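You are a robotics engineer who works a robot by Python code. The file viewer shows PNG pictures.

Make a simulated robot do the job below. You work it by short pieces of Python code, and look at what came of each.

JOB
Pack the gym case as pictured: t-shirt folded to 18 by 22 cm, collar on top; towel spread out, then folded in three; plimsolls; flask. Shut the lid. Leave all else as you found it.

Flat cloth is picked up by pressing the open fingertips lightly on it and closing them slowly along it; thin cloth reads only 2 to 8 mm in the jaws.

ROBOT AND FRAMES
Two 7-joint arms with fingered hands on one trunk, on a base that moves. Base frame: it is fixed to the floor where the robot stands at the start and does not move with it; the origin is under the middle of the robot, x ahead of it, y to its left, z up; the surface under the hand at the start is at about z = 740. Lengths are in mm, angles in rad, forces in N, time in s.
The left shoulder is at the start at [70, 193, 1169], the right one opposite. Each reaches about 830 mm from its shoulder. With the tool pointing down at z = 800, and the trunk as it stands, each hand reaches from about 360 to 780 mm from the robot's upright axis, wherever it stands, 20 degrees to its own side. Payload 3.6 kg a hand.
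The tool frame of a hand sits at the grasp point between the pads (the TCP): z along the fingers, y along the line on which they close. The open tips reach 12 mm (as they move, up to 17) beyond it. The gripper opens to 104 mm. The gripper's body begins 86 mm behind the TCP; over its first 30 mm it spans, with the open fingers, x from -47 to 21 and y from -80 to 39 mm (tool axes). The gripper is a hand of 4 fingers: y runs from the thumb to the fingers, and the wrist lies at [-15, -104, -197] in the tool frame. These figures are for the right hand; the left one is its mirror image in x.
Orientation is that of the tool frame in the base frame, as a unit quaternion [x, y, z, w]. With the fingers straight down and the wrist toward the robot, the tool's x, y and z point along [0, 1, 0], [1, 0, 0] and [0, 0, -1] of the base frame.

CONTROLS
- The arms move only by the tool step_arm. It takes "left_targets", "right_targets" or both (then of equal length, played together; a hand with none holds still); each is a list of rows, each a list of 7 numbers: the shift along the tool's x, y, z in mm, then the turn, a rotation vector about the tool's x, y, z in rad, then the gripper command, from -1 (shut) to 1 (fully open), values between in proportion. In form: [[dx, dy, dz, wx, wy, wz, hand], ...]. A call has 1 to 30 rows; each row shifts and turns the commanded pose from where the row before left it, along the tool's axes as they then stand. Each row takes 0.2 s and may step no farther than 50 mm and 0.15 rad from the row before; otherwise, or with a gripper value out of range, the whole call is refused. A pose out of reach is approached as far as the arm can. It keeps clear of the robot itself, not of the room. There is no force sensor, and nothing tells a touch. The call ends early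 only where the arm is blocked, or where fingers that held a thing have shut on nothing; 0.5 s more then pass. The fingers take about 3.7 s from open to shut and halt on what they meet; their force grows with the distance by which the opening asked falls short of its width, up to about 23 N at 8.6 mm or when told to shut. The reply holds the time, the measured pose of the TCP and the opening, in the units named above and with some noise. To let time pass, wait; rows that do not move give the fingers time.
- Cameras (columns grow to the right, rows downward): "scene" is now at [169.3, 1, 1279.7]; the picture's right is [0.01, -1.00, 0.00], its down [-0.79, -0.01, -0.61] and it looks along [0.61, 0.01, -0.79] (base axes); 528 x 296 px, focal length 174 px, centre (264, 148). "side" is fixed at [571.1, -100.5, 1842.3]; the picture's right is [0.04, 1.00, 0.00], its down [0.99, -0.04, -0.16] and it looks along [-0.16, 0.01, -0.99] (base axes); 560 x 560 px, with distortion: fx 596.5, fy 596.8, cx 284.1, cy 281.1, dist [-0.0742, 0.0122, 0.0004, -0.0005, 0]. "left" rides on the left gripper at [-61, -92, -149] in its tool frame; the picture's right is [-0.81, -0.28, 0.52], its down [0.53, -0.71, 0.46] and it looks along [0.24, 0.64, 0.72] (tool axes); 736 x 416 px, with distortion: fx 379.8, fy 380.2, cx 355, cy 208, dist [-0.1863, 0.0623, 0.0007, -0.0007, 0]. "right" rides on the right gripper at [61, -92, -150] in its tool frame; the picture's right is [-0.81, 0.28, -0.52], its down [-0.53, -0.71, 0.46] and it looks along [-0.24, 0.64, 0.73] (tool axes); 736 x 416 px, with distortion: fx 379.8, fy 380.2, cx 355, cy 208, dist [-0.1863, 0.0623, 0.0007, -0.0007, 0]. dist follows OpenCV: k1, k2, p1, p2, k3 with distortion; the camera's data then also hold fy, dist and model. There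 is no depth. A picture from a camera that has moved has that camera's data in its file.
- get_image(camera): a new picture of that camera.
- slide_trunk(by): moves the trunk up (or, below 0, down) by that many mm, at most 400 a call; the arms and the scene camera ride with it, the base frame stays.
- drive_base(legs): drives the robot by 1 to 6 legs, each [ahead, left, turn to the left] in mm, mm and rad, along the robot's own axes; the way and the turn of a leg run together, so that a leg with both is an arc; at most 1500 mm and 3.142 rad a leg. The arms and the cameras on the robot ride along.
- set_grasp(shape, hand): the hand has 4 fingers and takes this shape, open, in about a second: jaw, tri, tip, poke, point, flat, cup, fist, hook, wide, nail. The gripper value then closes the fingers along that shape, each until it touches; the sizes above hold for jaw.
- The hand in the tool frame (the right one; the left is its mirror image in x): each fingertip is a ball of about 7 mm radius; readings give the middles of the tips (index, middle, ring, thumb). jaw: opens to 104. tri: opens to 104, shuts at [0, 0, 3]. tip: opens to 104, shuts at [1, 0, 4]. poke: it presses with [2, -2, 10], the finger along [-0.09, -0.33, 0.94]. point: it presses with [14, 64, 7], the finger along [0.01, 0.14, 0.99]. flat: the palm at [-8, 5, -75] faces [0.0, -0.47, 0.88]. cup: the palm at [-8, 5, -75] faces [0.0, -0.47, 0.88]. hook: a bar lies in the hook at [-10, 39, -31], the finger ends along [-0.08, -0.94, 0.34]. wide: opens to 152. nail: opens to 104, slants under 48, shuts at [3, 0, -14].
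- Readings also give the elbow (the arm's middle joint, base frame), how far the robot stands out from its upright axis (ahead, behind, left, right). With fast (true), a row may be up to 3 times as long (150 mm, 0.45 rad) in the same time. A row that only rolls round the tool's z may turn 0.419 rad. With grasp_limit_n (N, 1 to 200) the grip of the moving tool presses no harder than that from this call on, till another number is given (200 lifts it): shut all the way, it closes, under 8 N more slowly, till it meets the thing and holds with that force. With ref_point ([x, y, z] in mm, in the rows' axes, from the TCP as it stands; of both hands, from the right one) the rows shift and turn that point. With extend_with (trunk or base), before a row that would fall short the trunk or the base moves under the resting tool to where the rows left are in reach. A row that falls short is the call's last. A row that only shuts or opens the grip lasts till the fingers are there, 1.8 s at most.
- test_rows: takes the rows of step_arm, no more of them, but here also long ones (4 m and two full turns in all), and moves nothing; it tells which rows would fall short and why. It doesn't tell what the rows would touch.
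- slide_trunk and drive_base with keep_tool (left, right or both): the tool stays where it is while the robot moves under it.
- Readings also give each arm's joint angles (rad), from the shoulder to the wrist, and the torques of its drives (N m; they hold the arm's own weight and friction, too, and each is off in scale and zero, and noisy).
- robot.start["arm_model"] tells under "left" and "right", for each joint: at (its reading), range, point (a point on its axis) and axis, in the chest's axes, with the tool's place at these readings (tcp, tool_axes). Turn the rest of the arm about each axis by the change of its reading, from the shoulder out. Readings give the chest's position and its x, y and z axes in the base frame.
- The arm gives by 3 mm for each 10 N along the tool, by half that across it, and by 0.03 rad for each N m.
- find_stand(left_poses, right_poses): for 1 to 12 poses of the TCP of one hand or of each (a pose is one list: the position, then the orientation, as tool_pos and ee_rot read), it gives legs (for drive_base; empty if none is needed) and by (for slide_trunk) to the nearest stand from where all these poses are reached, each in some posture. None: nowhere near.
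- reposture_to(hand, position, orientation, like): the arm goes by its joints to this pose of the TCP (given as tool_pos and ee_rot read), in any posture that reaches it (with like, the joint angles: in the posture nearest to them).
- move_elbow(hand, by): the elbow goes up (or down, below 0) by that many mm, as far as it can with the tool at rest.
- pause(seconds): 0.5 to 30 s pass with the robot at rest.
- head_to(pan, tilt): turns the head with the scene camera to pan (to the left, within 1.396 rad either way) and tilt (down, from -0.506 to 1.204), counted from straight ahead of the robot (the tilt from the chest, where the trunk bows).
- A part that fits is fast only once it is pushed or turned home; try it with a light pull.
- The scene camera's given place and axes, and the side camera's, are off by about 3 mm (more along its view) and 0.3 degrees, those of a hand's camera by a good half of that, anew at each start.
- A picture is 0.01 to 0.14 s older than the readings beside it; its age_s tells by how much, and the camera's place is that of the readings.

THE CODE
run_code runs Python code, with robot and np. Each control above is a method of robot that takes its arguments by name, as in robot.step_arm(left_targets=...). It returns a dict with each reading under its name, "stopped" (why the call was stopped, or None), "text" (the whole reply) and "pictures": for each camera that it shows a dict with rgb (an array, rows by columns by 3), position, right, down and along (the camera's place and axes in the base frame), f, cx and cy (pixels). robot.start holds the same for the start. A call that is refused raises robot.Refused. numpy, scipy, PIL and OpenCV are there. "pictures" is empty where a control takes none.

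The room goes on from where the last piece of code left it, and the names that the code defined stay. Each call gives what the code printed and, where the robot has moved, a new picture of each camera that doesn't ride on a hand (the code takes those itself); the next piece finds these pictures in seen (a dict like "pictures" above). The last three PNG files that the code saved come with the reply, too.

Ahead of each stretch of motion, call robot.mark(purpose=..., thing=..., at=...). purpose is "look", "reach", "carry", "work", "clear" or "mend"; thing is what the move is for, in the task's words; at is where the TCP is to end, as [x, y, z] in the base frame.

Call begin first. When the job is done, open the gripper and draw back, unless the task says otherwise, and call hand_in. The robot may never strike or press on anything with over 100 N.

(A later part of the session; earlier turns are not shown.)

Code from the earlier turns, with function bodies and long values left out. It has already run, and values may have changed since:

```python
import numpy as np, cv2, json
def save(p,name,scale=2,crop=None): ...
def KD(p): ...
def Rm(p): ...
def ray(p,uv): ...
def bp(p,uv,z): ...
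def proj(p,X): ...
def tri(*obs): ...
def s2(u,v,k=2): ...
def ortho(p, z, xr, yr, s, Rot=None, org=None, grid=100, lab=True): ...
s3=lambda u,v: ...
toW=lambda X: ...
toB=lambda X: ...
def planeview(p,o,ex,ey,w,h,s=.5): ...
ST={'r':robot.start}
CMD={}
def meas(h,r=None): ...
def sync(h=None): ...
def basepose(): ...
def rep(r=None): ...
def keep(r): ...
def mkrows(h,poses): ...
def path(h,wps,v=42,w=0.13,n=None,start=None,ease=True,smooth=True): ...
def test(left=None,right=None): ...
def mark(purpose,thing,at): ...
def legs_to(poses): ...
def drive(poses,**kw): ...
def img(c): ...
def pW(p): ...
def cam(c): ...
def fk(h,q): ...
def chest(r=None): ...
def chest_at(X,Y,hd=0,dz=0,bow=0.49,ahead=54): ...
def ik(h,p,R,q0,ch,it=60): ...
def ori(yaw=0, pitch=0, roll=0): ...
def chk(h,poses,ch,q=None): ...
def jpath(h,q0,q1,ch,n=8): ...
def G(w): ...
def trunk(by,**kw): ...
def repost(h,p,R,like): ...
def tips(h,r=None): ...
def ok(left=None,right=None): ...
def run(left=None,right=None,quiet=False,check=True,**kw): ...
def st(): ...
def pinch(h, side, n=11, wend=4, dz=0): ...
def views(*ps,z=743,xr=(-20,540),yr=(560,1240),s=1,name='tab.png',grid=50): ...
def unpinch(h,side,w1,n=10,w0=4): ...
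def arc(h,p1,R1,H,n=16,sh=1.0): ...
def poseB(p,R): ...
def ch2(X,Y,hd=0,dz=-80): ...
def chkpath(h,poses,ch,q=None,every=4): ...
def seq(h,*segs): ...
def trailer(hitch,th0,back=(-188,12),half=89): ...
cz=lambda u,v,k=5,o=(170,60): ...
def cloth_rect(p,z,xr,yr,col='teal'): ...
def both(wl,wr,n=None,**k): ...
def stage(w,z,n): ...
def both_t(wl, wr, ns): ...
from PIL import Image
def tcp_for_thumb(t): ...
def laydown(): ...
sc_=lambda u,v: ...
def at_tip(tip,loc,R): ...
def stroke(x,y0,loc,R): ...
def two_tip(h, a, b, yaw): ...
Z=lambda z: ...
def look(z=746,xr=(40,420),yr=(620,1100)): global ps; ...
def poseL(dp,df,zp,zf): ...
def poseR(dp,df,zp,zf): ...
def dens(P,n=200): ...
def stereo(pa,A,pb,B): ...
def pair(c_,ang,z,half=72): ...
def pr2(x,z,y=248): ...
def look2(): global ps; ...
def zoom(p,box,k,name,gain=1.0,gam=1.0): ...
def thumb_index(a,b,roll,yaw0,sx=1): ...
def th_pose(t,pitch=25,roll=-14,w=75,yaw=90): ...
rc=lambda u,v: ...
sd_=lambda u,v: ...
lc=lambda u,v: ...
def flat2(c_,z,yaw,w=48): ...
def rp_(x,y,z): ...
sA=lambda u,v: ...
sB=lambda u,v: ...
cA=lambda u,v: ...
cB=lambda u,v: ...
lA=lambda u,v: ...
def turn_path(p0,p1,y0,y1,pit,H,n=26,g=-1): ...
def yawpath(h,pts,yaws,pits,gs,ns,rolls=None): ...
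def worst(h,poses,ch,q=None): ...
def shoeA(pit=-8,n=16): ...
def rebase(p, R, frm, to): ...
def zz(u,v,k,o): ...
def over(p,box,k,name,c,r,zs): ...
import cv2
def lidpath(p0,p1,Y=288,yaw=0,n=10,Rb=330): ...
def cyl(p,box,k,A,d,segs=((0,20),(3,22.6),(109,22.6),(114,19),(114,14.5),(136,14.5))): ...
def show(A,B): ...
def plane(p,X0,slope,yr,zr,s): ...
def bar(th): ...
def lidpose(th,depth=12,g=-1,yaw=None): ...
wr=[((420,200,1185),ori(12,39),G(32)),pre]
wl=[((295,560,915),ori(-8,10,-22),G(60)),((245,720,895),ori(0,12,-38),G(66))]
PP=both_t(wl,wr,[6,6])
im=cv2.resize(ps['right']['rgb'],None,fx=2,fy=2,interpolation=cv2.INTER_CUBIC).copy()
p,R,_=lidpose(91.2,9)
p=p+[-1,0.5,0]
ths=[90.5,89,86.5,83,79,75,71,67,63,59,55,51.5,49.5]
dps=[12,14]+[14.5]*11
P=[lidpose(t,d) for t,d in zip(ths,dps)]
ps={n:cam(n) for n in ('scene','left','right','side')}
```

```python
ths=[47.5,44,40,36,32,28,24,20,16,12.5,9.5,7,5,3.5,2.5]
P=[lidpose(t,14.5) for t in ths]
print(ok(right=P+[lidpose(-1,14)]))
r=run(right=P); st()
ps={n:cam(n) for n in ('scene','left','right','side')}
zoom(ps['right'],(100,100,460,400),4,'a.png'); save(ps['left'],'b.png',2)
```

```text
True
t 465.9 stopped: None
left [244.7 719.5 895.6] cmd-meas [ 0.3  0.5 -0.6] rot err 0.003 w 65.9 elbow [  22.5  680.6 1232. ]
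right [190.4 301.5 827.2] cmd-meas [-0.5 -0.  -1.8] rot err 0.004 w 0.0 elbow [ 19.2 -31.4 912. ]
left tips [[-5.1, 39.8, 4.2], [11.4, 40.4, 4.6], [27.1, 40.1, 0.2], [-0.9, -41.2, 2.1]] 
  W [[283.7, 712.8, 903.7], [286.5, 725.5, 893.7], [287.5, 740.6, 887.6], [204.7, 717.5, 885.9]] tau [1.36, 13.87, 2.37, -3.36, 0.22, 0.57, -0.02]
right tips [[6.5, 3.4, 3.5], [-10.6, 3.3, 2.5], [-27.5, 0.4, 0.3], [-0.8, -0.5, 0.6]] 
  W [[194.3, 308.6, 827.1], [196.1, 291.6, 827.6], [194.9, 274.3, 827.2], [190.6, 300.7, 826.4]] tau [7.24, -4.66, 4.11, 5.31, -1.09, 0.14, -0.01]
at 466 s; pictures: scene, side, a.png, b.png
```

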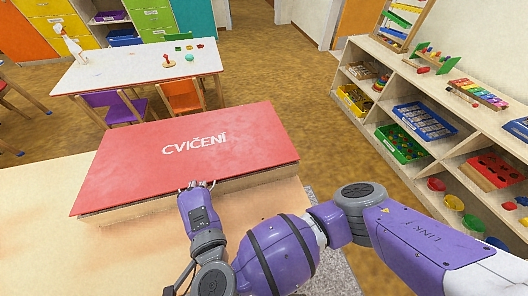

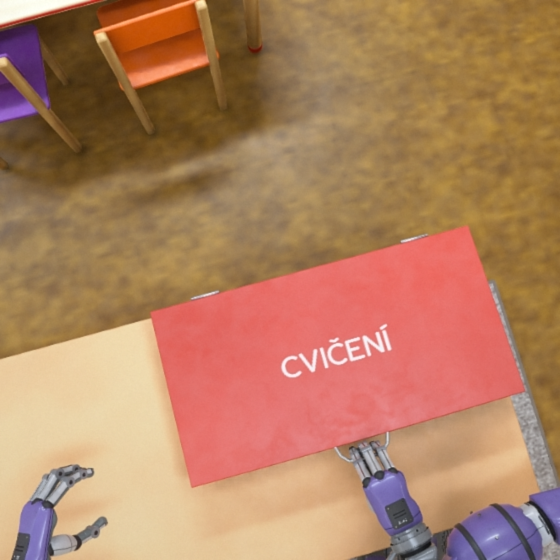

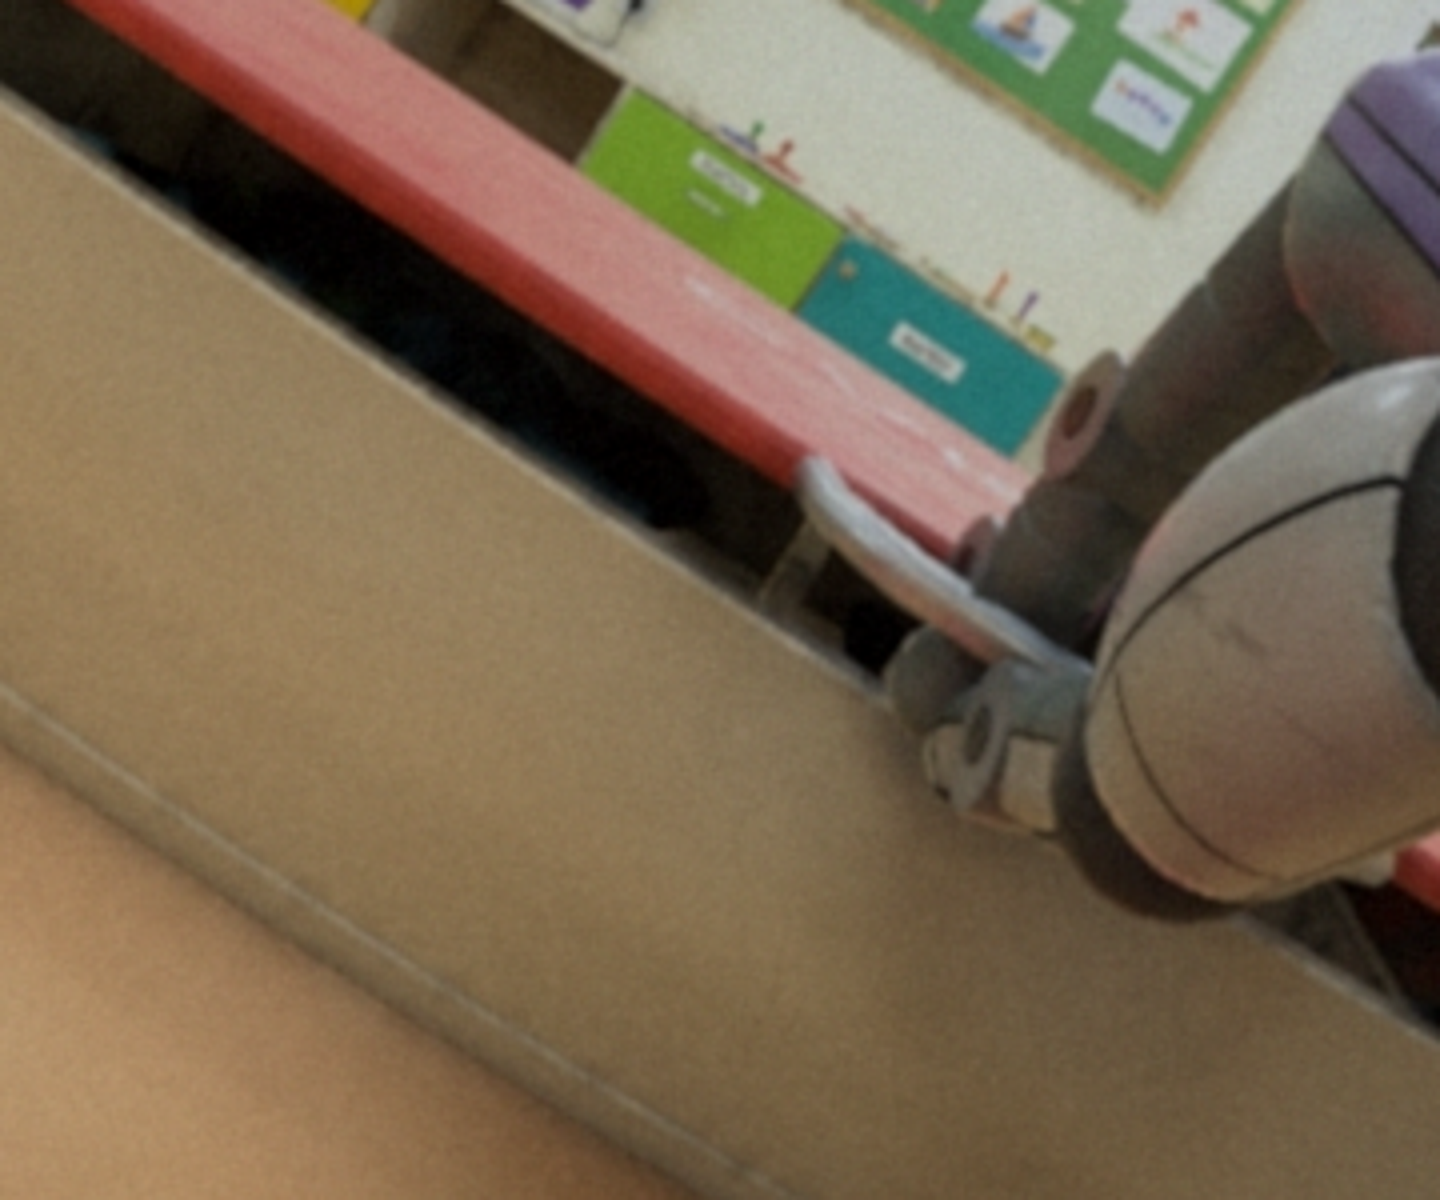

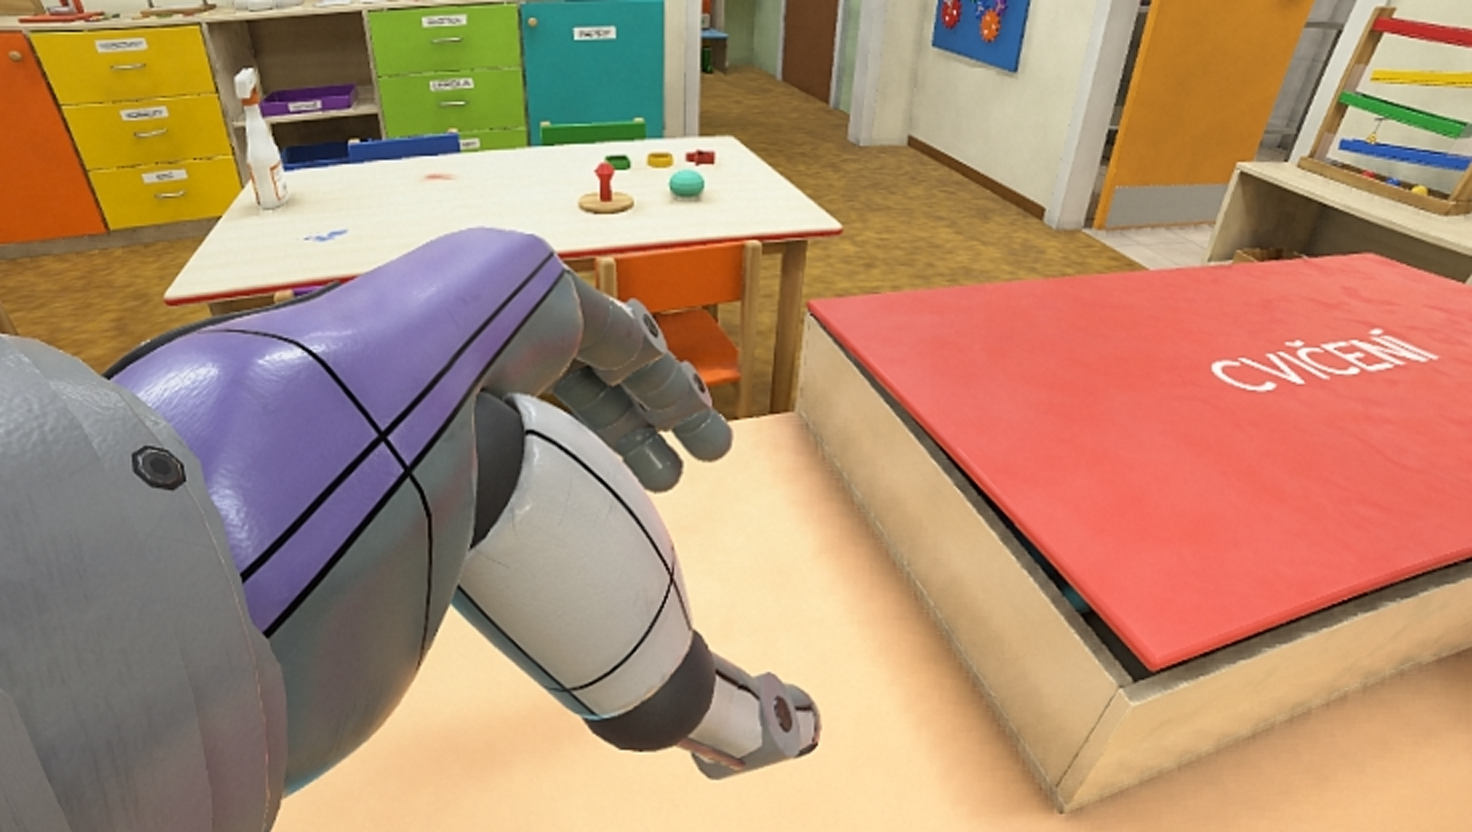

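```python
P=[lidpose(t,14) for t in (1.6,0.8,0.1,-0.5,-1.0,-1.0)]
r=run(right=P); st()
ps={n:cam(n) for n in ('scene','left','right','side')}
zoom(ps['right'],(100,100,460,400),4,'a.png'); zoom(ps['left'],(380,120,736,416),4,'b.png')
```

```text
t 467.2 stopped: None
left [244.6 719.2 895.8] cmd-meas [ 0.4  0.8 -0.8] rot err 0.003 w 65.9 elbow [  22.5  680.6 1232. ]
right [189.9 301.7 809. ] cmd-meas [-0.8 -0.4 -3.6] rot err 0.011 w 0.0 elbow [ 11.4 -29.5 905. ]
left tips [[-5.1, 39.8, 4.2], [11.4, 40.4, 4.6], [27.1, 40.1, 0.2], [-0.9, -41.2, 2.1]] 
  W [[283.6, 712.5, 903.9], [286.4, 725.2, 893.9], [287.4, 740.3, 887.8], [204.6, 717.2, 886.1]] tau [1.48, 14.43, 2.48, -3.41, 0.2, 0.54, 0.08]
right tips [[6.5, 3.4, 3.5], [-10.6, 3.3, 2.5], [-27.5, 0.4, 0.3], [-1.2, 0.1, 0.7]] 
  W [[193.8, 308.8, 808.9], [195.4, 291.8, 809.4], [194.1, 274.5, 808.8], [190.6, 300.6, 808.6]] tau [6.37, -4.12, 2.77, 5.49, -0.61, 0.49, -0.07]
at 467 s; pictures: scene, side, a.png, b.png
```

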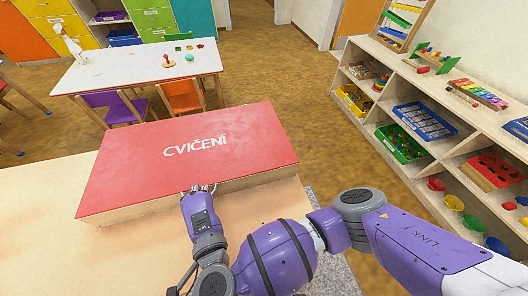

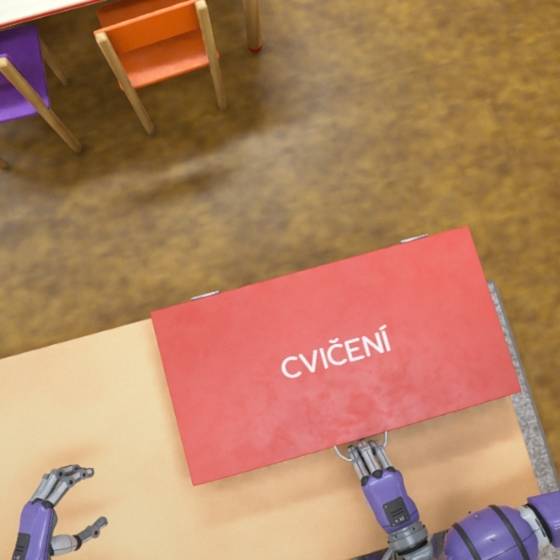

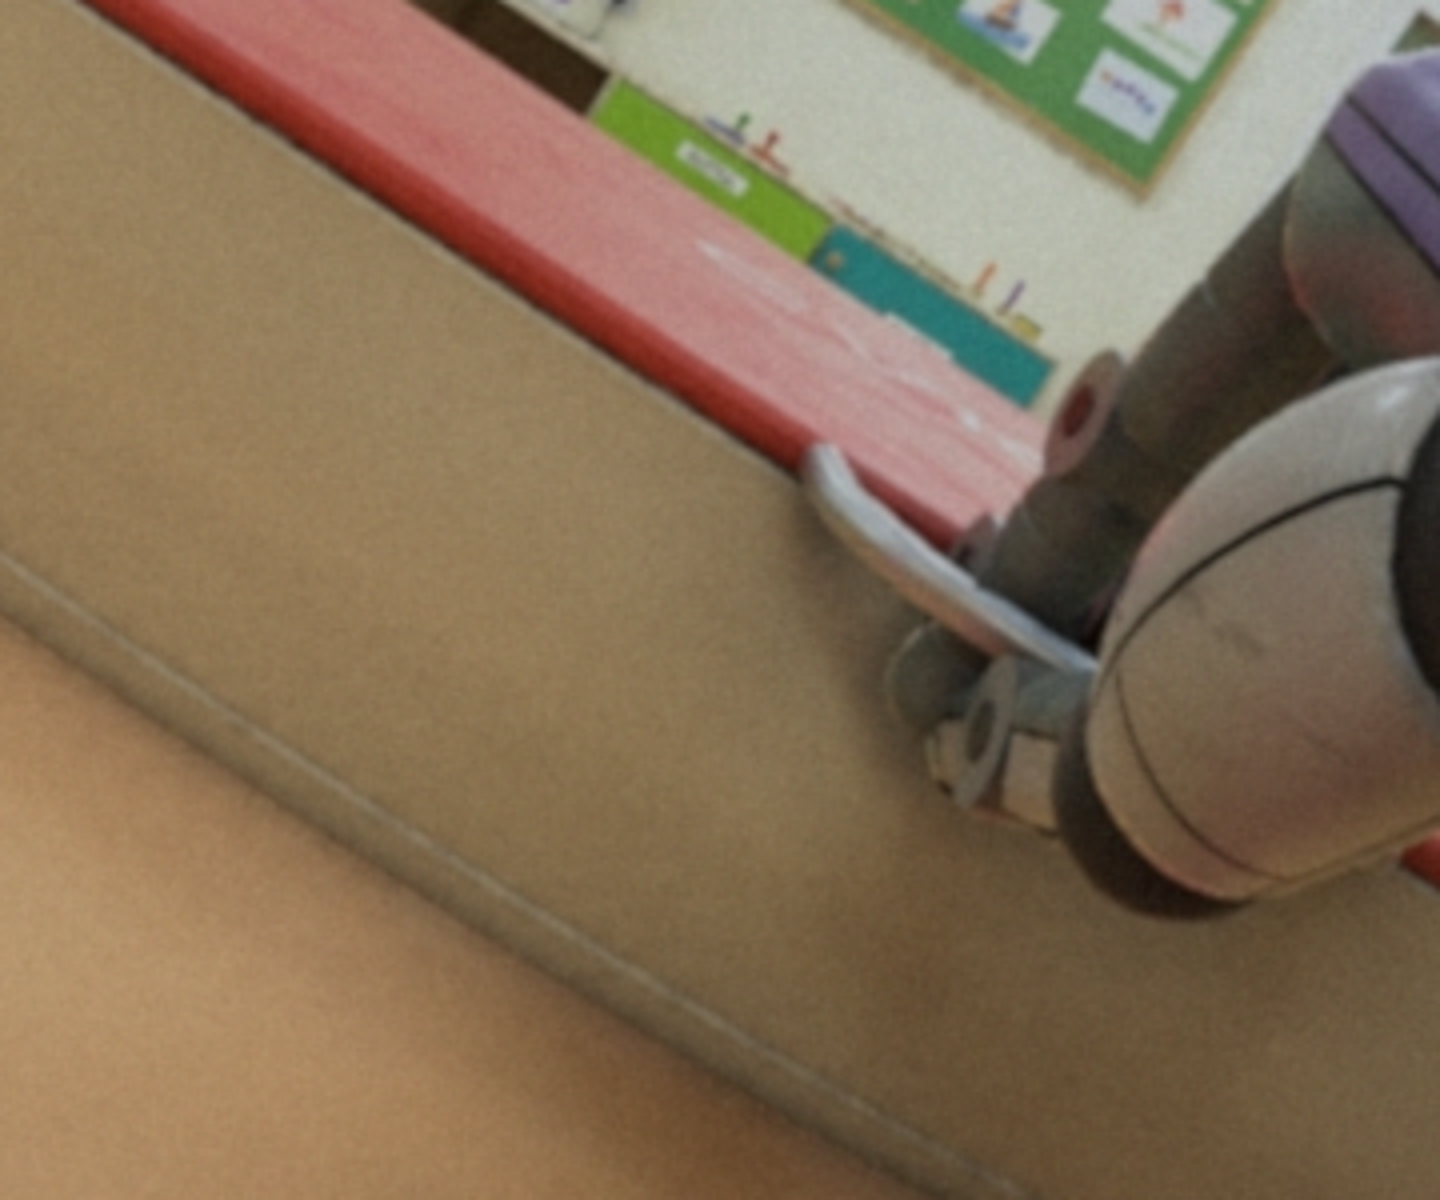

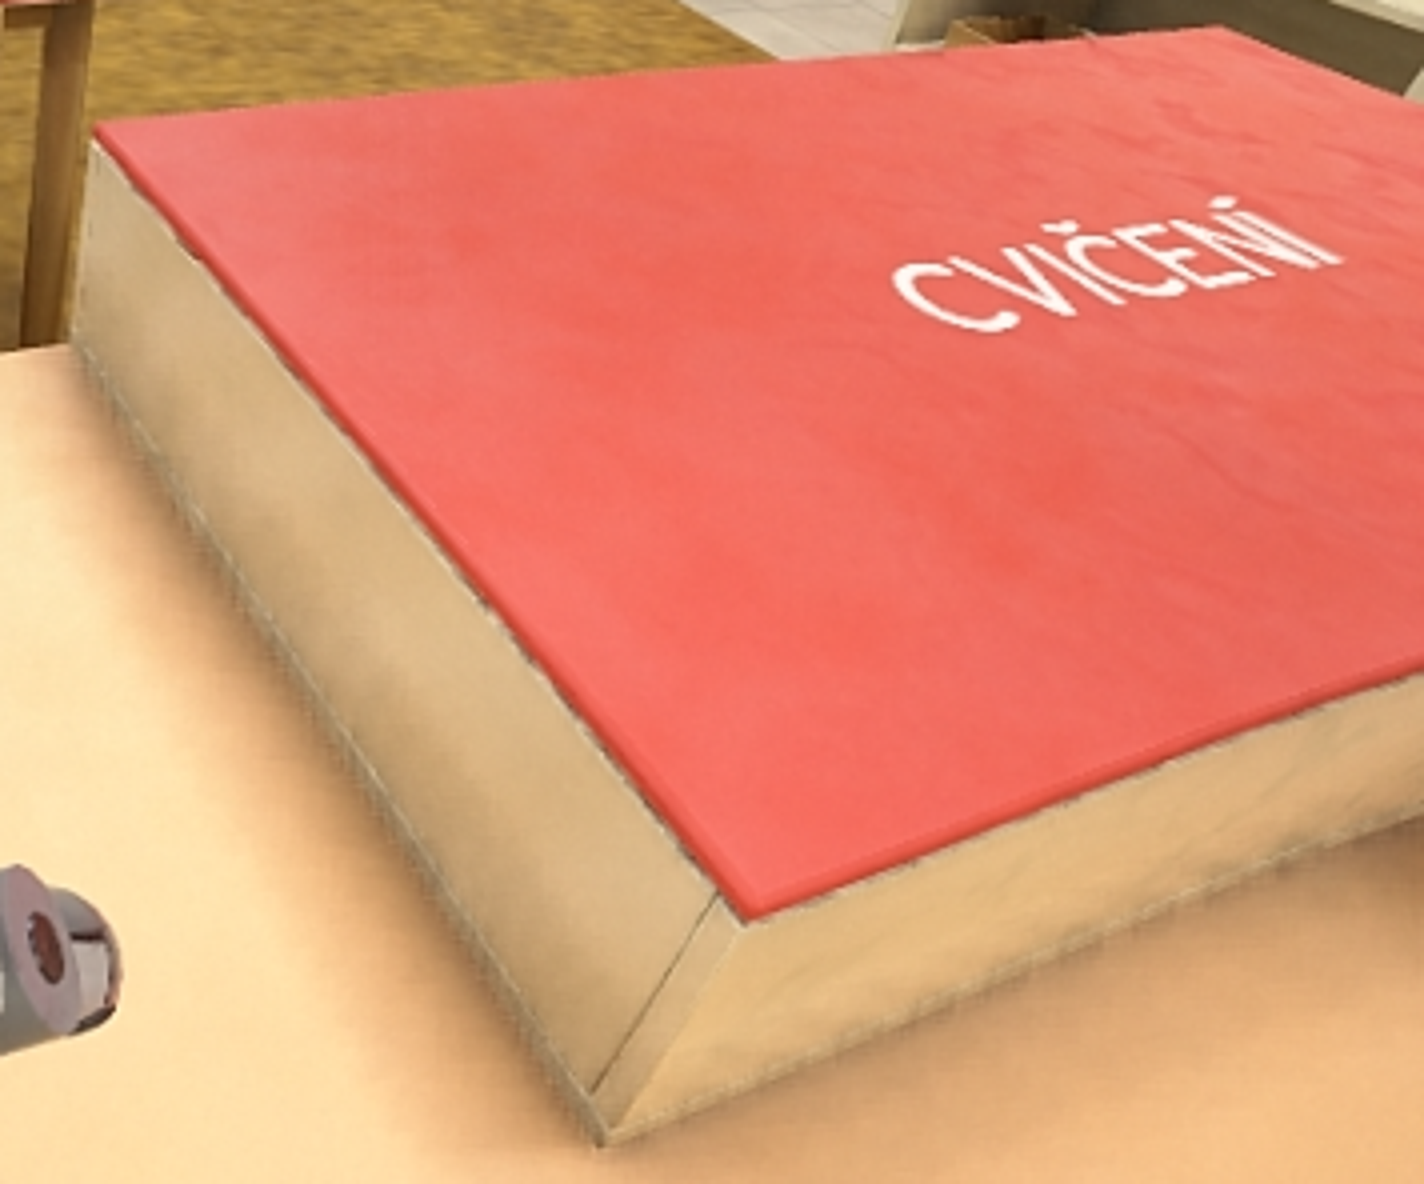

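```python
def lp(depth,g,off=-1.5):
    p,R,_=lidpose(0,depth); return (p+off*R[:,1],R,g)
mark('clear','lid',(150,150,935))
P=[lp(13,G(4),-2.5),lp(11.5,G(9),-2),lp(10,G(14)),lp(8,G(17)),lp(3,G(21)),lp(-8,G(26)),lp(-24,G(31)),lp(-42,G(37))]
P+=path('right',[((145,250,895),ori(8,41),G(62)),((150,150,935),ori(8,36),G(100))],n=13,start=P[-1])
PL=[(CMD['left'][0],CMD['left'][1],min(G(66)+max(0,i-7)*0.1,G(100))) for i in range(len(P))]
chkpath('right',P,chest(),q=ST['r']['right_joint angles'],every=0)
r=run(left=PL,right=P)
ps={n:cam(n) for n in ('scene','left','right','side')}
save(ps['right'],'a.png',2); zoom(ps['left'],(380,120,736,416),4,'b.png'); save(ps['scene'],'c.png',3)
```

```text
right worst margin (np.float64(0.0), 15, np.int64(4)) max err 79
right hand would fall short: row 16, 17, 18, 19, 20, 21 (row 16: joint 4 at its end (1 is at the shoulder); short by 6.0 mm and 0.0 rad; the last pose is in reach with the trunk moved by 100.0 mm; with extend_with the robot looks for a place from which the rows are in reach)
left fingertips at the last pose, as now bent (base frame): [[707.0, -402.0, 904.0], [708.0, -416.0, 894.0], [710.0, -432.0, 887.0], [784.0, -389.0, 885.0]]
right fingertips at the last pose, as now bent (base frame): [[702.0, 168.0, 934.0], [698.0, 184.0, 935.0], [695.0, 201.0, 935.0], [704.0, 177.0, 934.0]]
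Traceback (most recent call last):
  File "code184", line 8, in <module>
    r=run(left=PL,right=P)
  File "code14", line 21, in run
    if check: assert ok(left,right),'not in reach'
                     ~~^^^^^^^^^^^^
AssertionError: not in reach
at 467 s; pictures: scene, side
```

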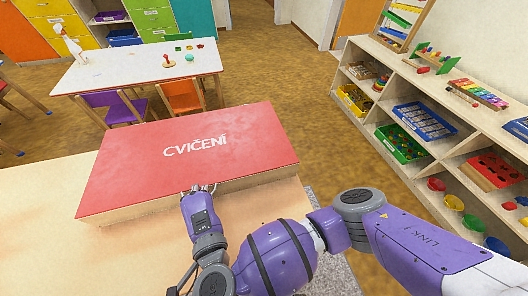

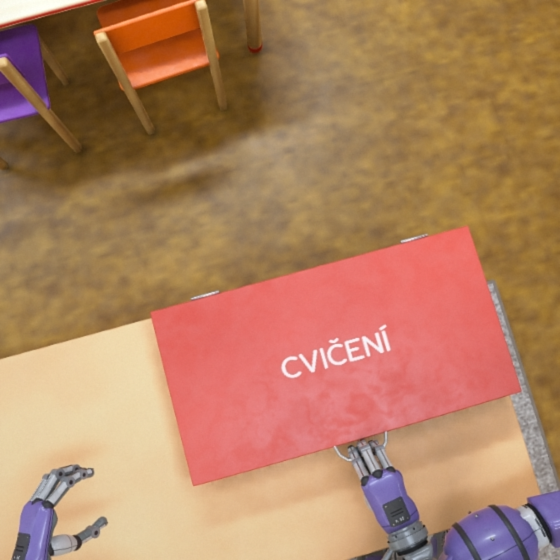

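```python
P=[lp(13,G(4),-2.5),lp(11.5,G(9),-2),lp(10,G(14)),lp(8,G(17)),lp(3,G(21)),lp(-8,G(26)),lp(-24,G(31)),lp(-42,G(37))]
pe=np.array((205,265,965.))
P+=path('right',[((158,288,900),ori(10,41),G(62)),(pe,ori(14,34),G(100))],n=12,start=P[-1])
PL=[(CMD['left'][0],CMD['left'][1],min(G(66)+max(0,i-7)*0.1,G(100))) for i in range(len(P))]
chkpath('right',P,chest(),q=ST['r']['right_joint angles'],every=0)
mark('clear','lid',pe)
r=run(left=PL,right=P)
ps={n:cam(n) for n in ('scene','left','right','side')}
save(ps['right'],'a.png',2); zoom(ps['left'],(380,120,736,416),4,'b.png'); save(ps['scene'],'c.png',3)
```

```text
right worst margin (np.float64(0.1269640873190907), 17, np.int64(4)) max err 0
t 472.3 stopped: None
left [244.5 719.3 895.8] cmd-meas [ 0.5  0.7 -0.8] rot err 0.003 w 96.1 elbow [  22.5  680.6 1232. ]
right [204.7 264.4 964.7] cmd-meas [0.3 0.6 0.3] rot err 0.005 w 97.9 elbow [ 33.  -51.1 930. ]
at 472 s; pictures: scene, side, a.png, b.png, c.png
```

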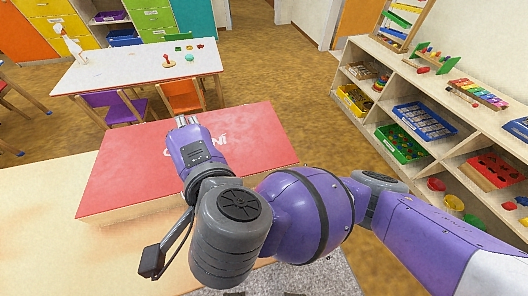

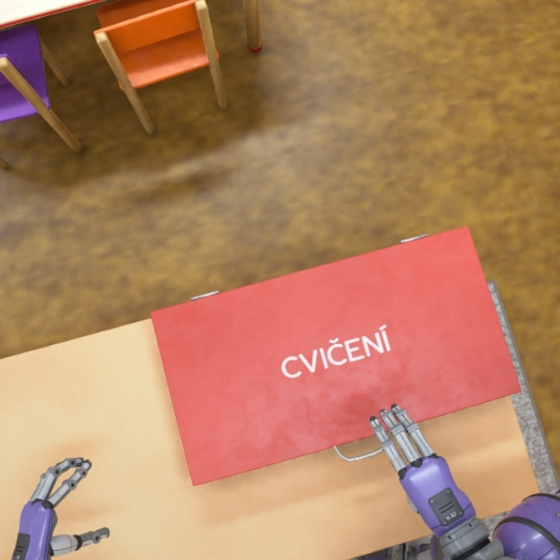

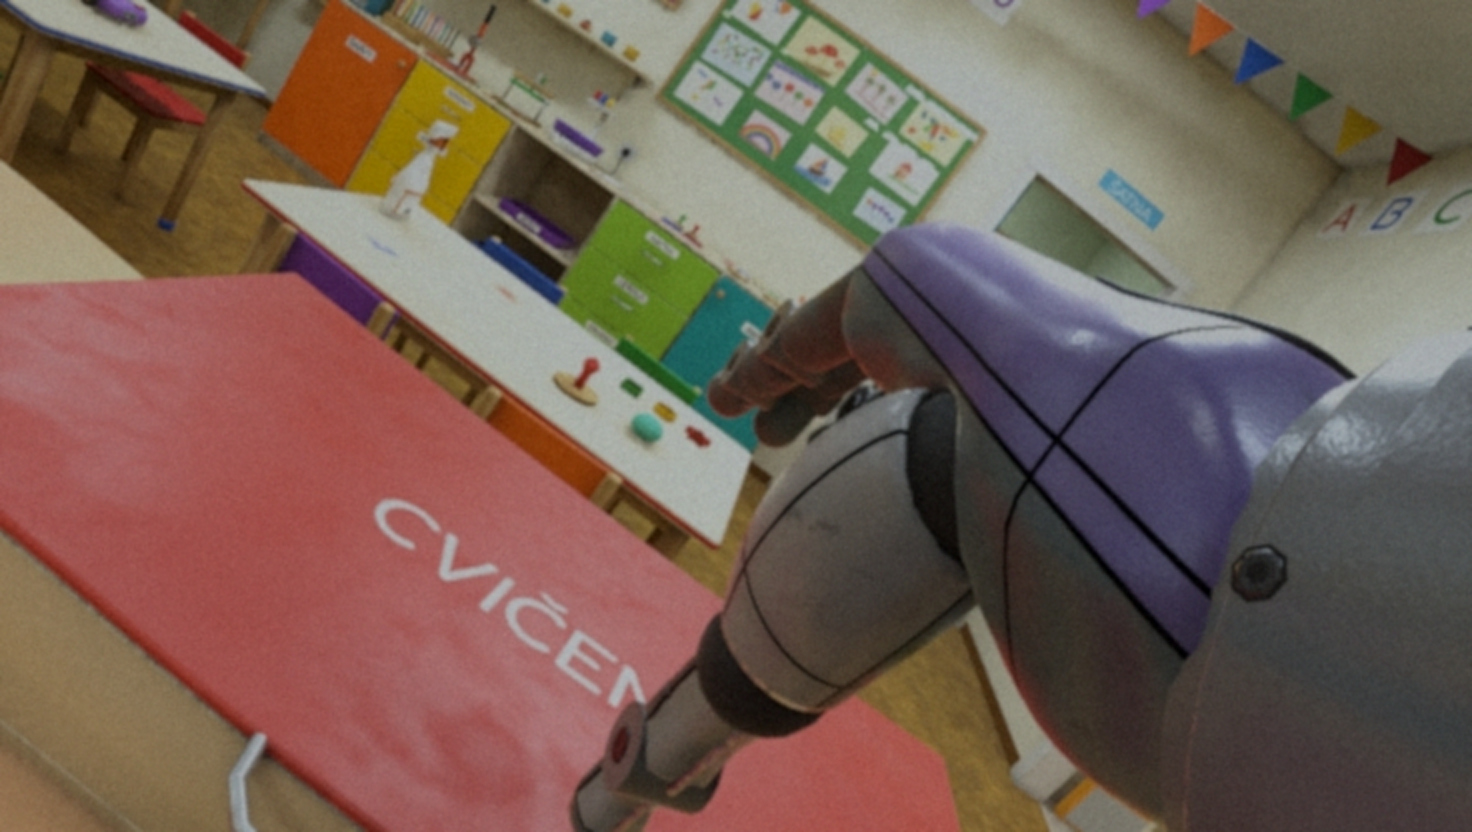

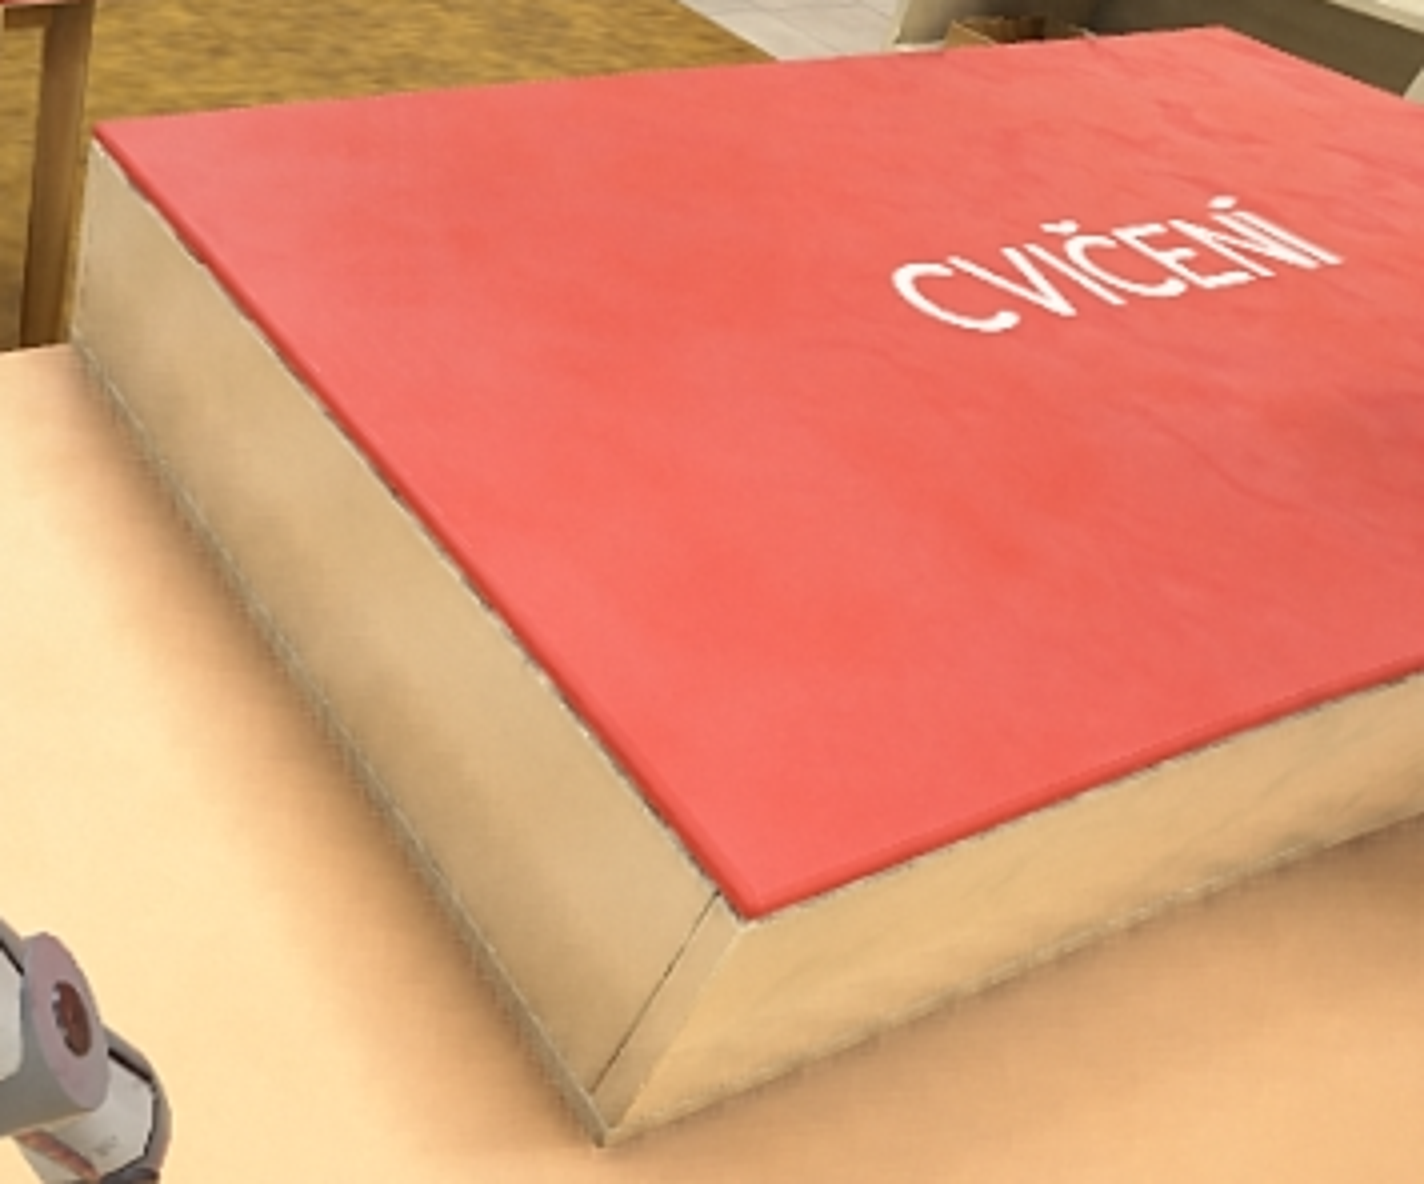

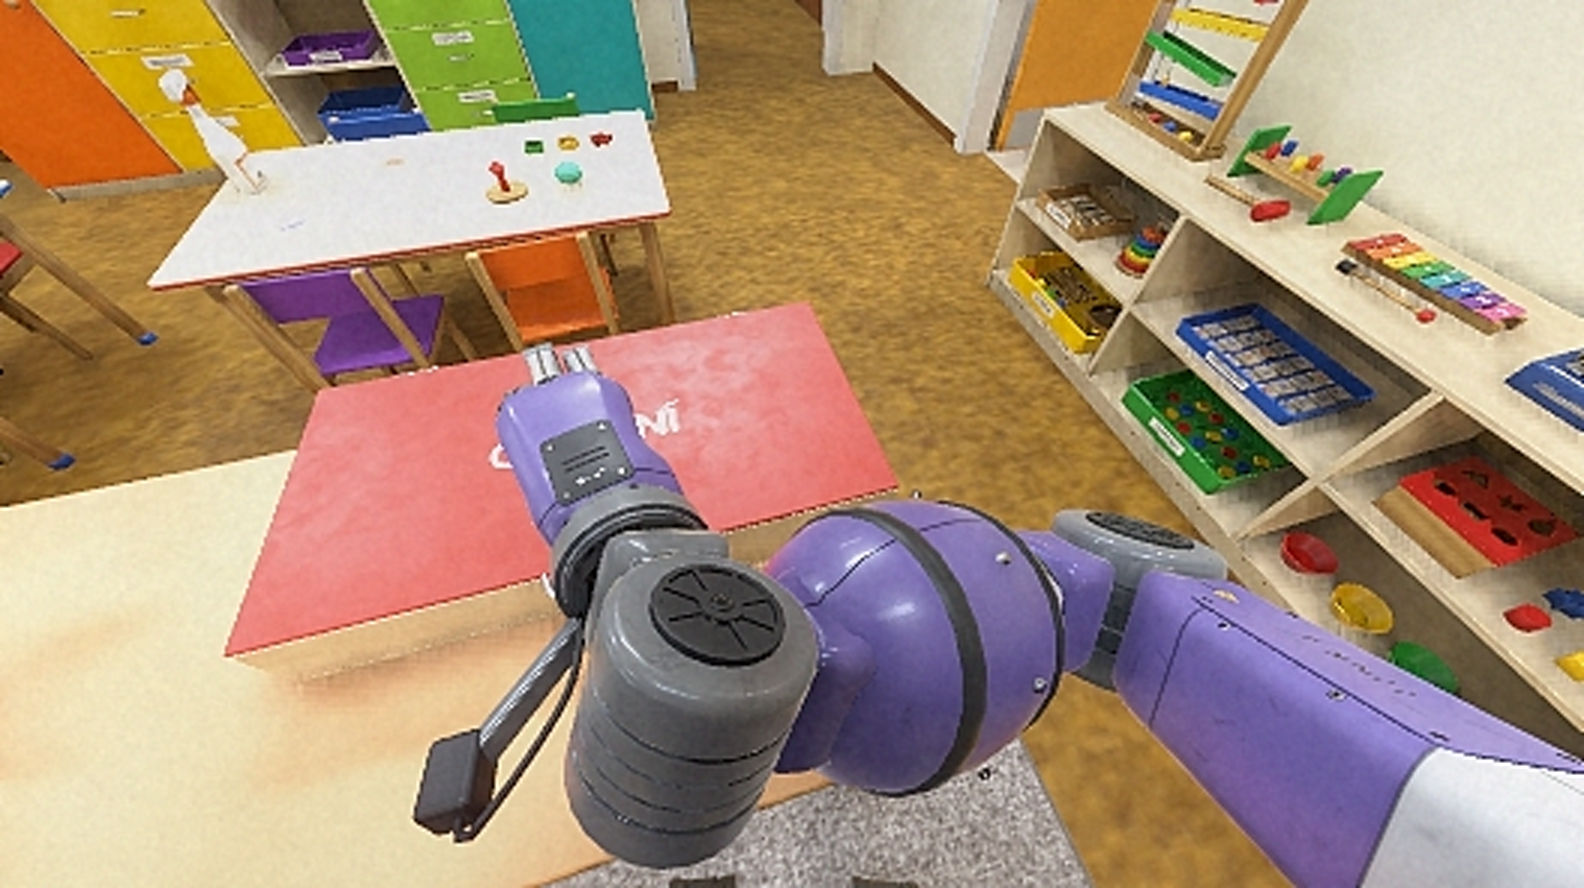

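Request:
hand_in()

```text
Handed in.
```

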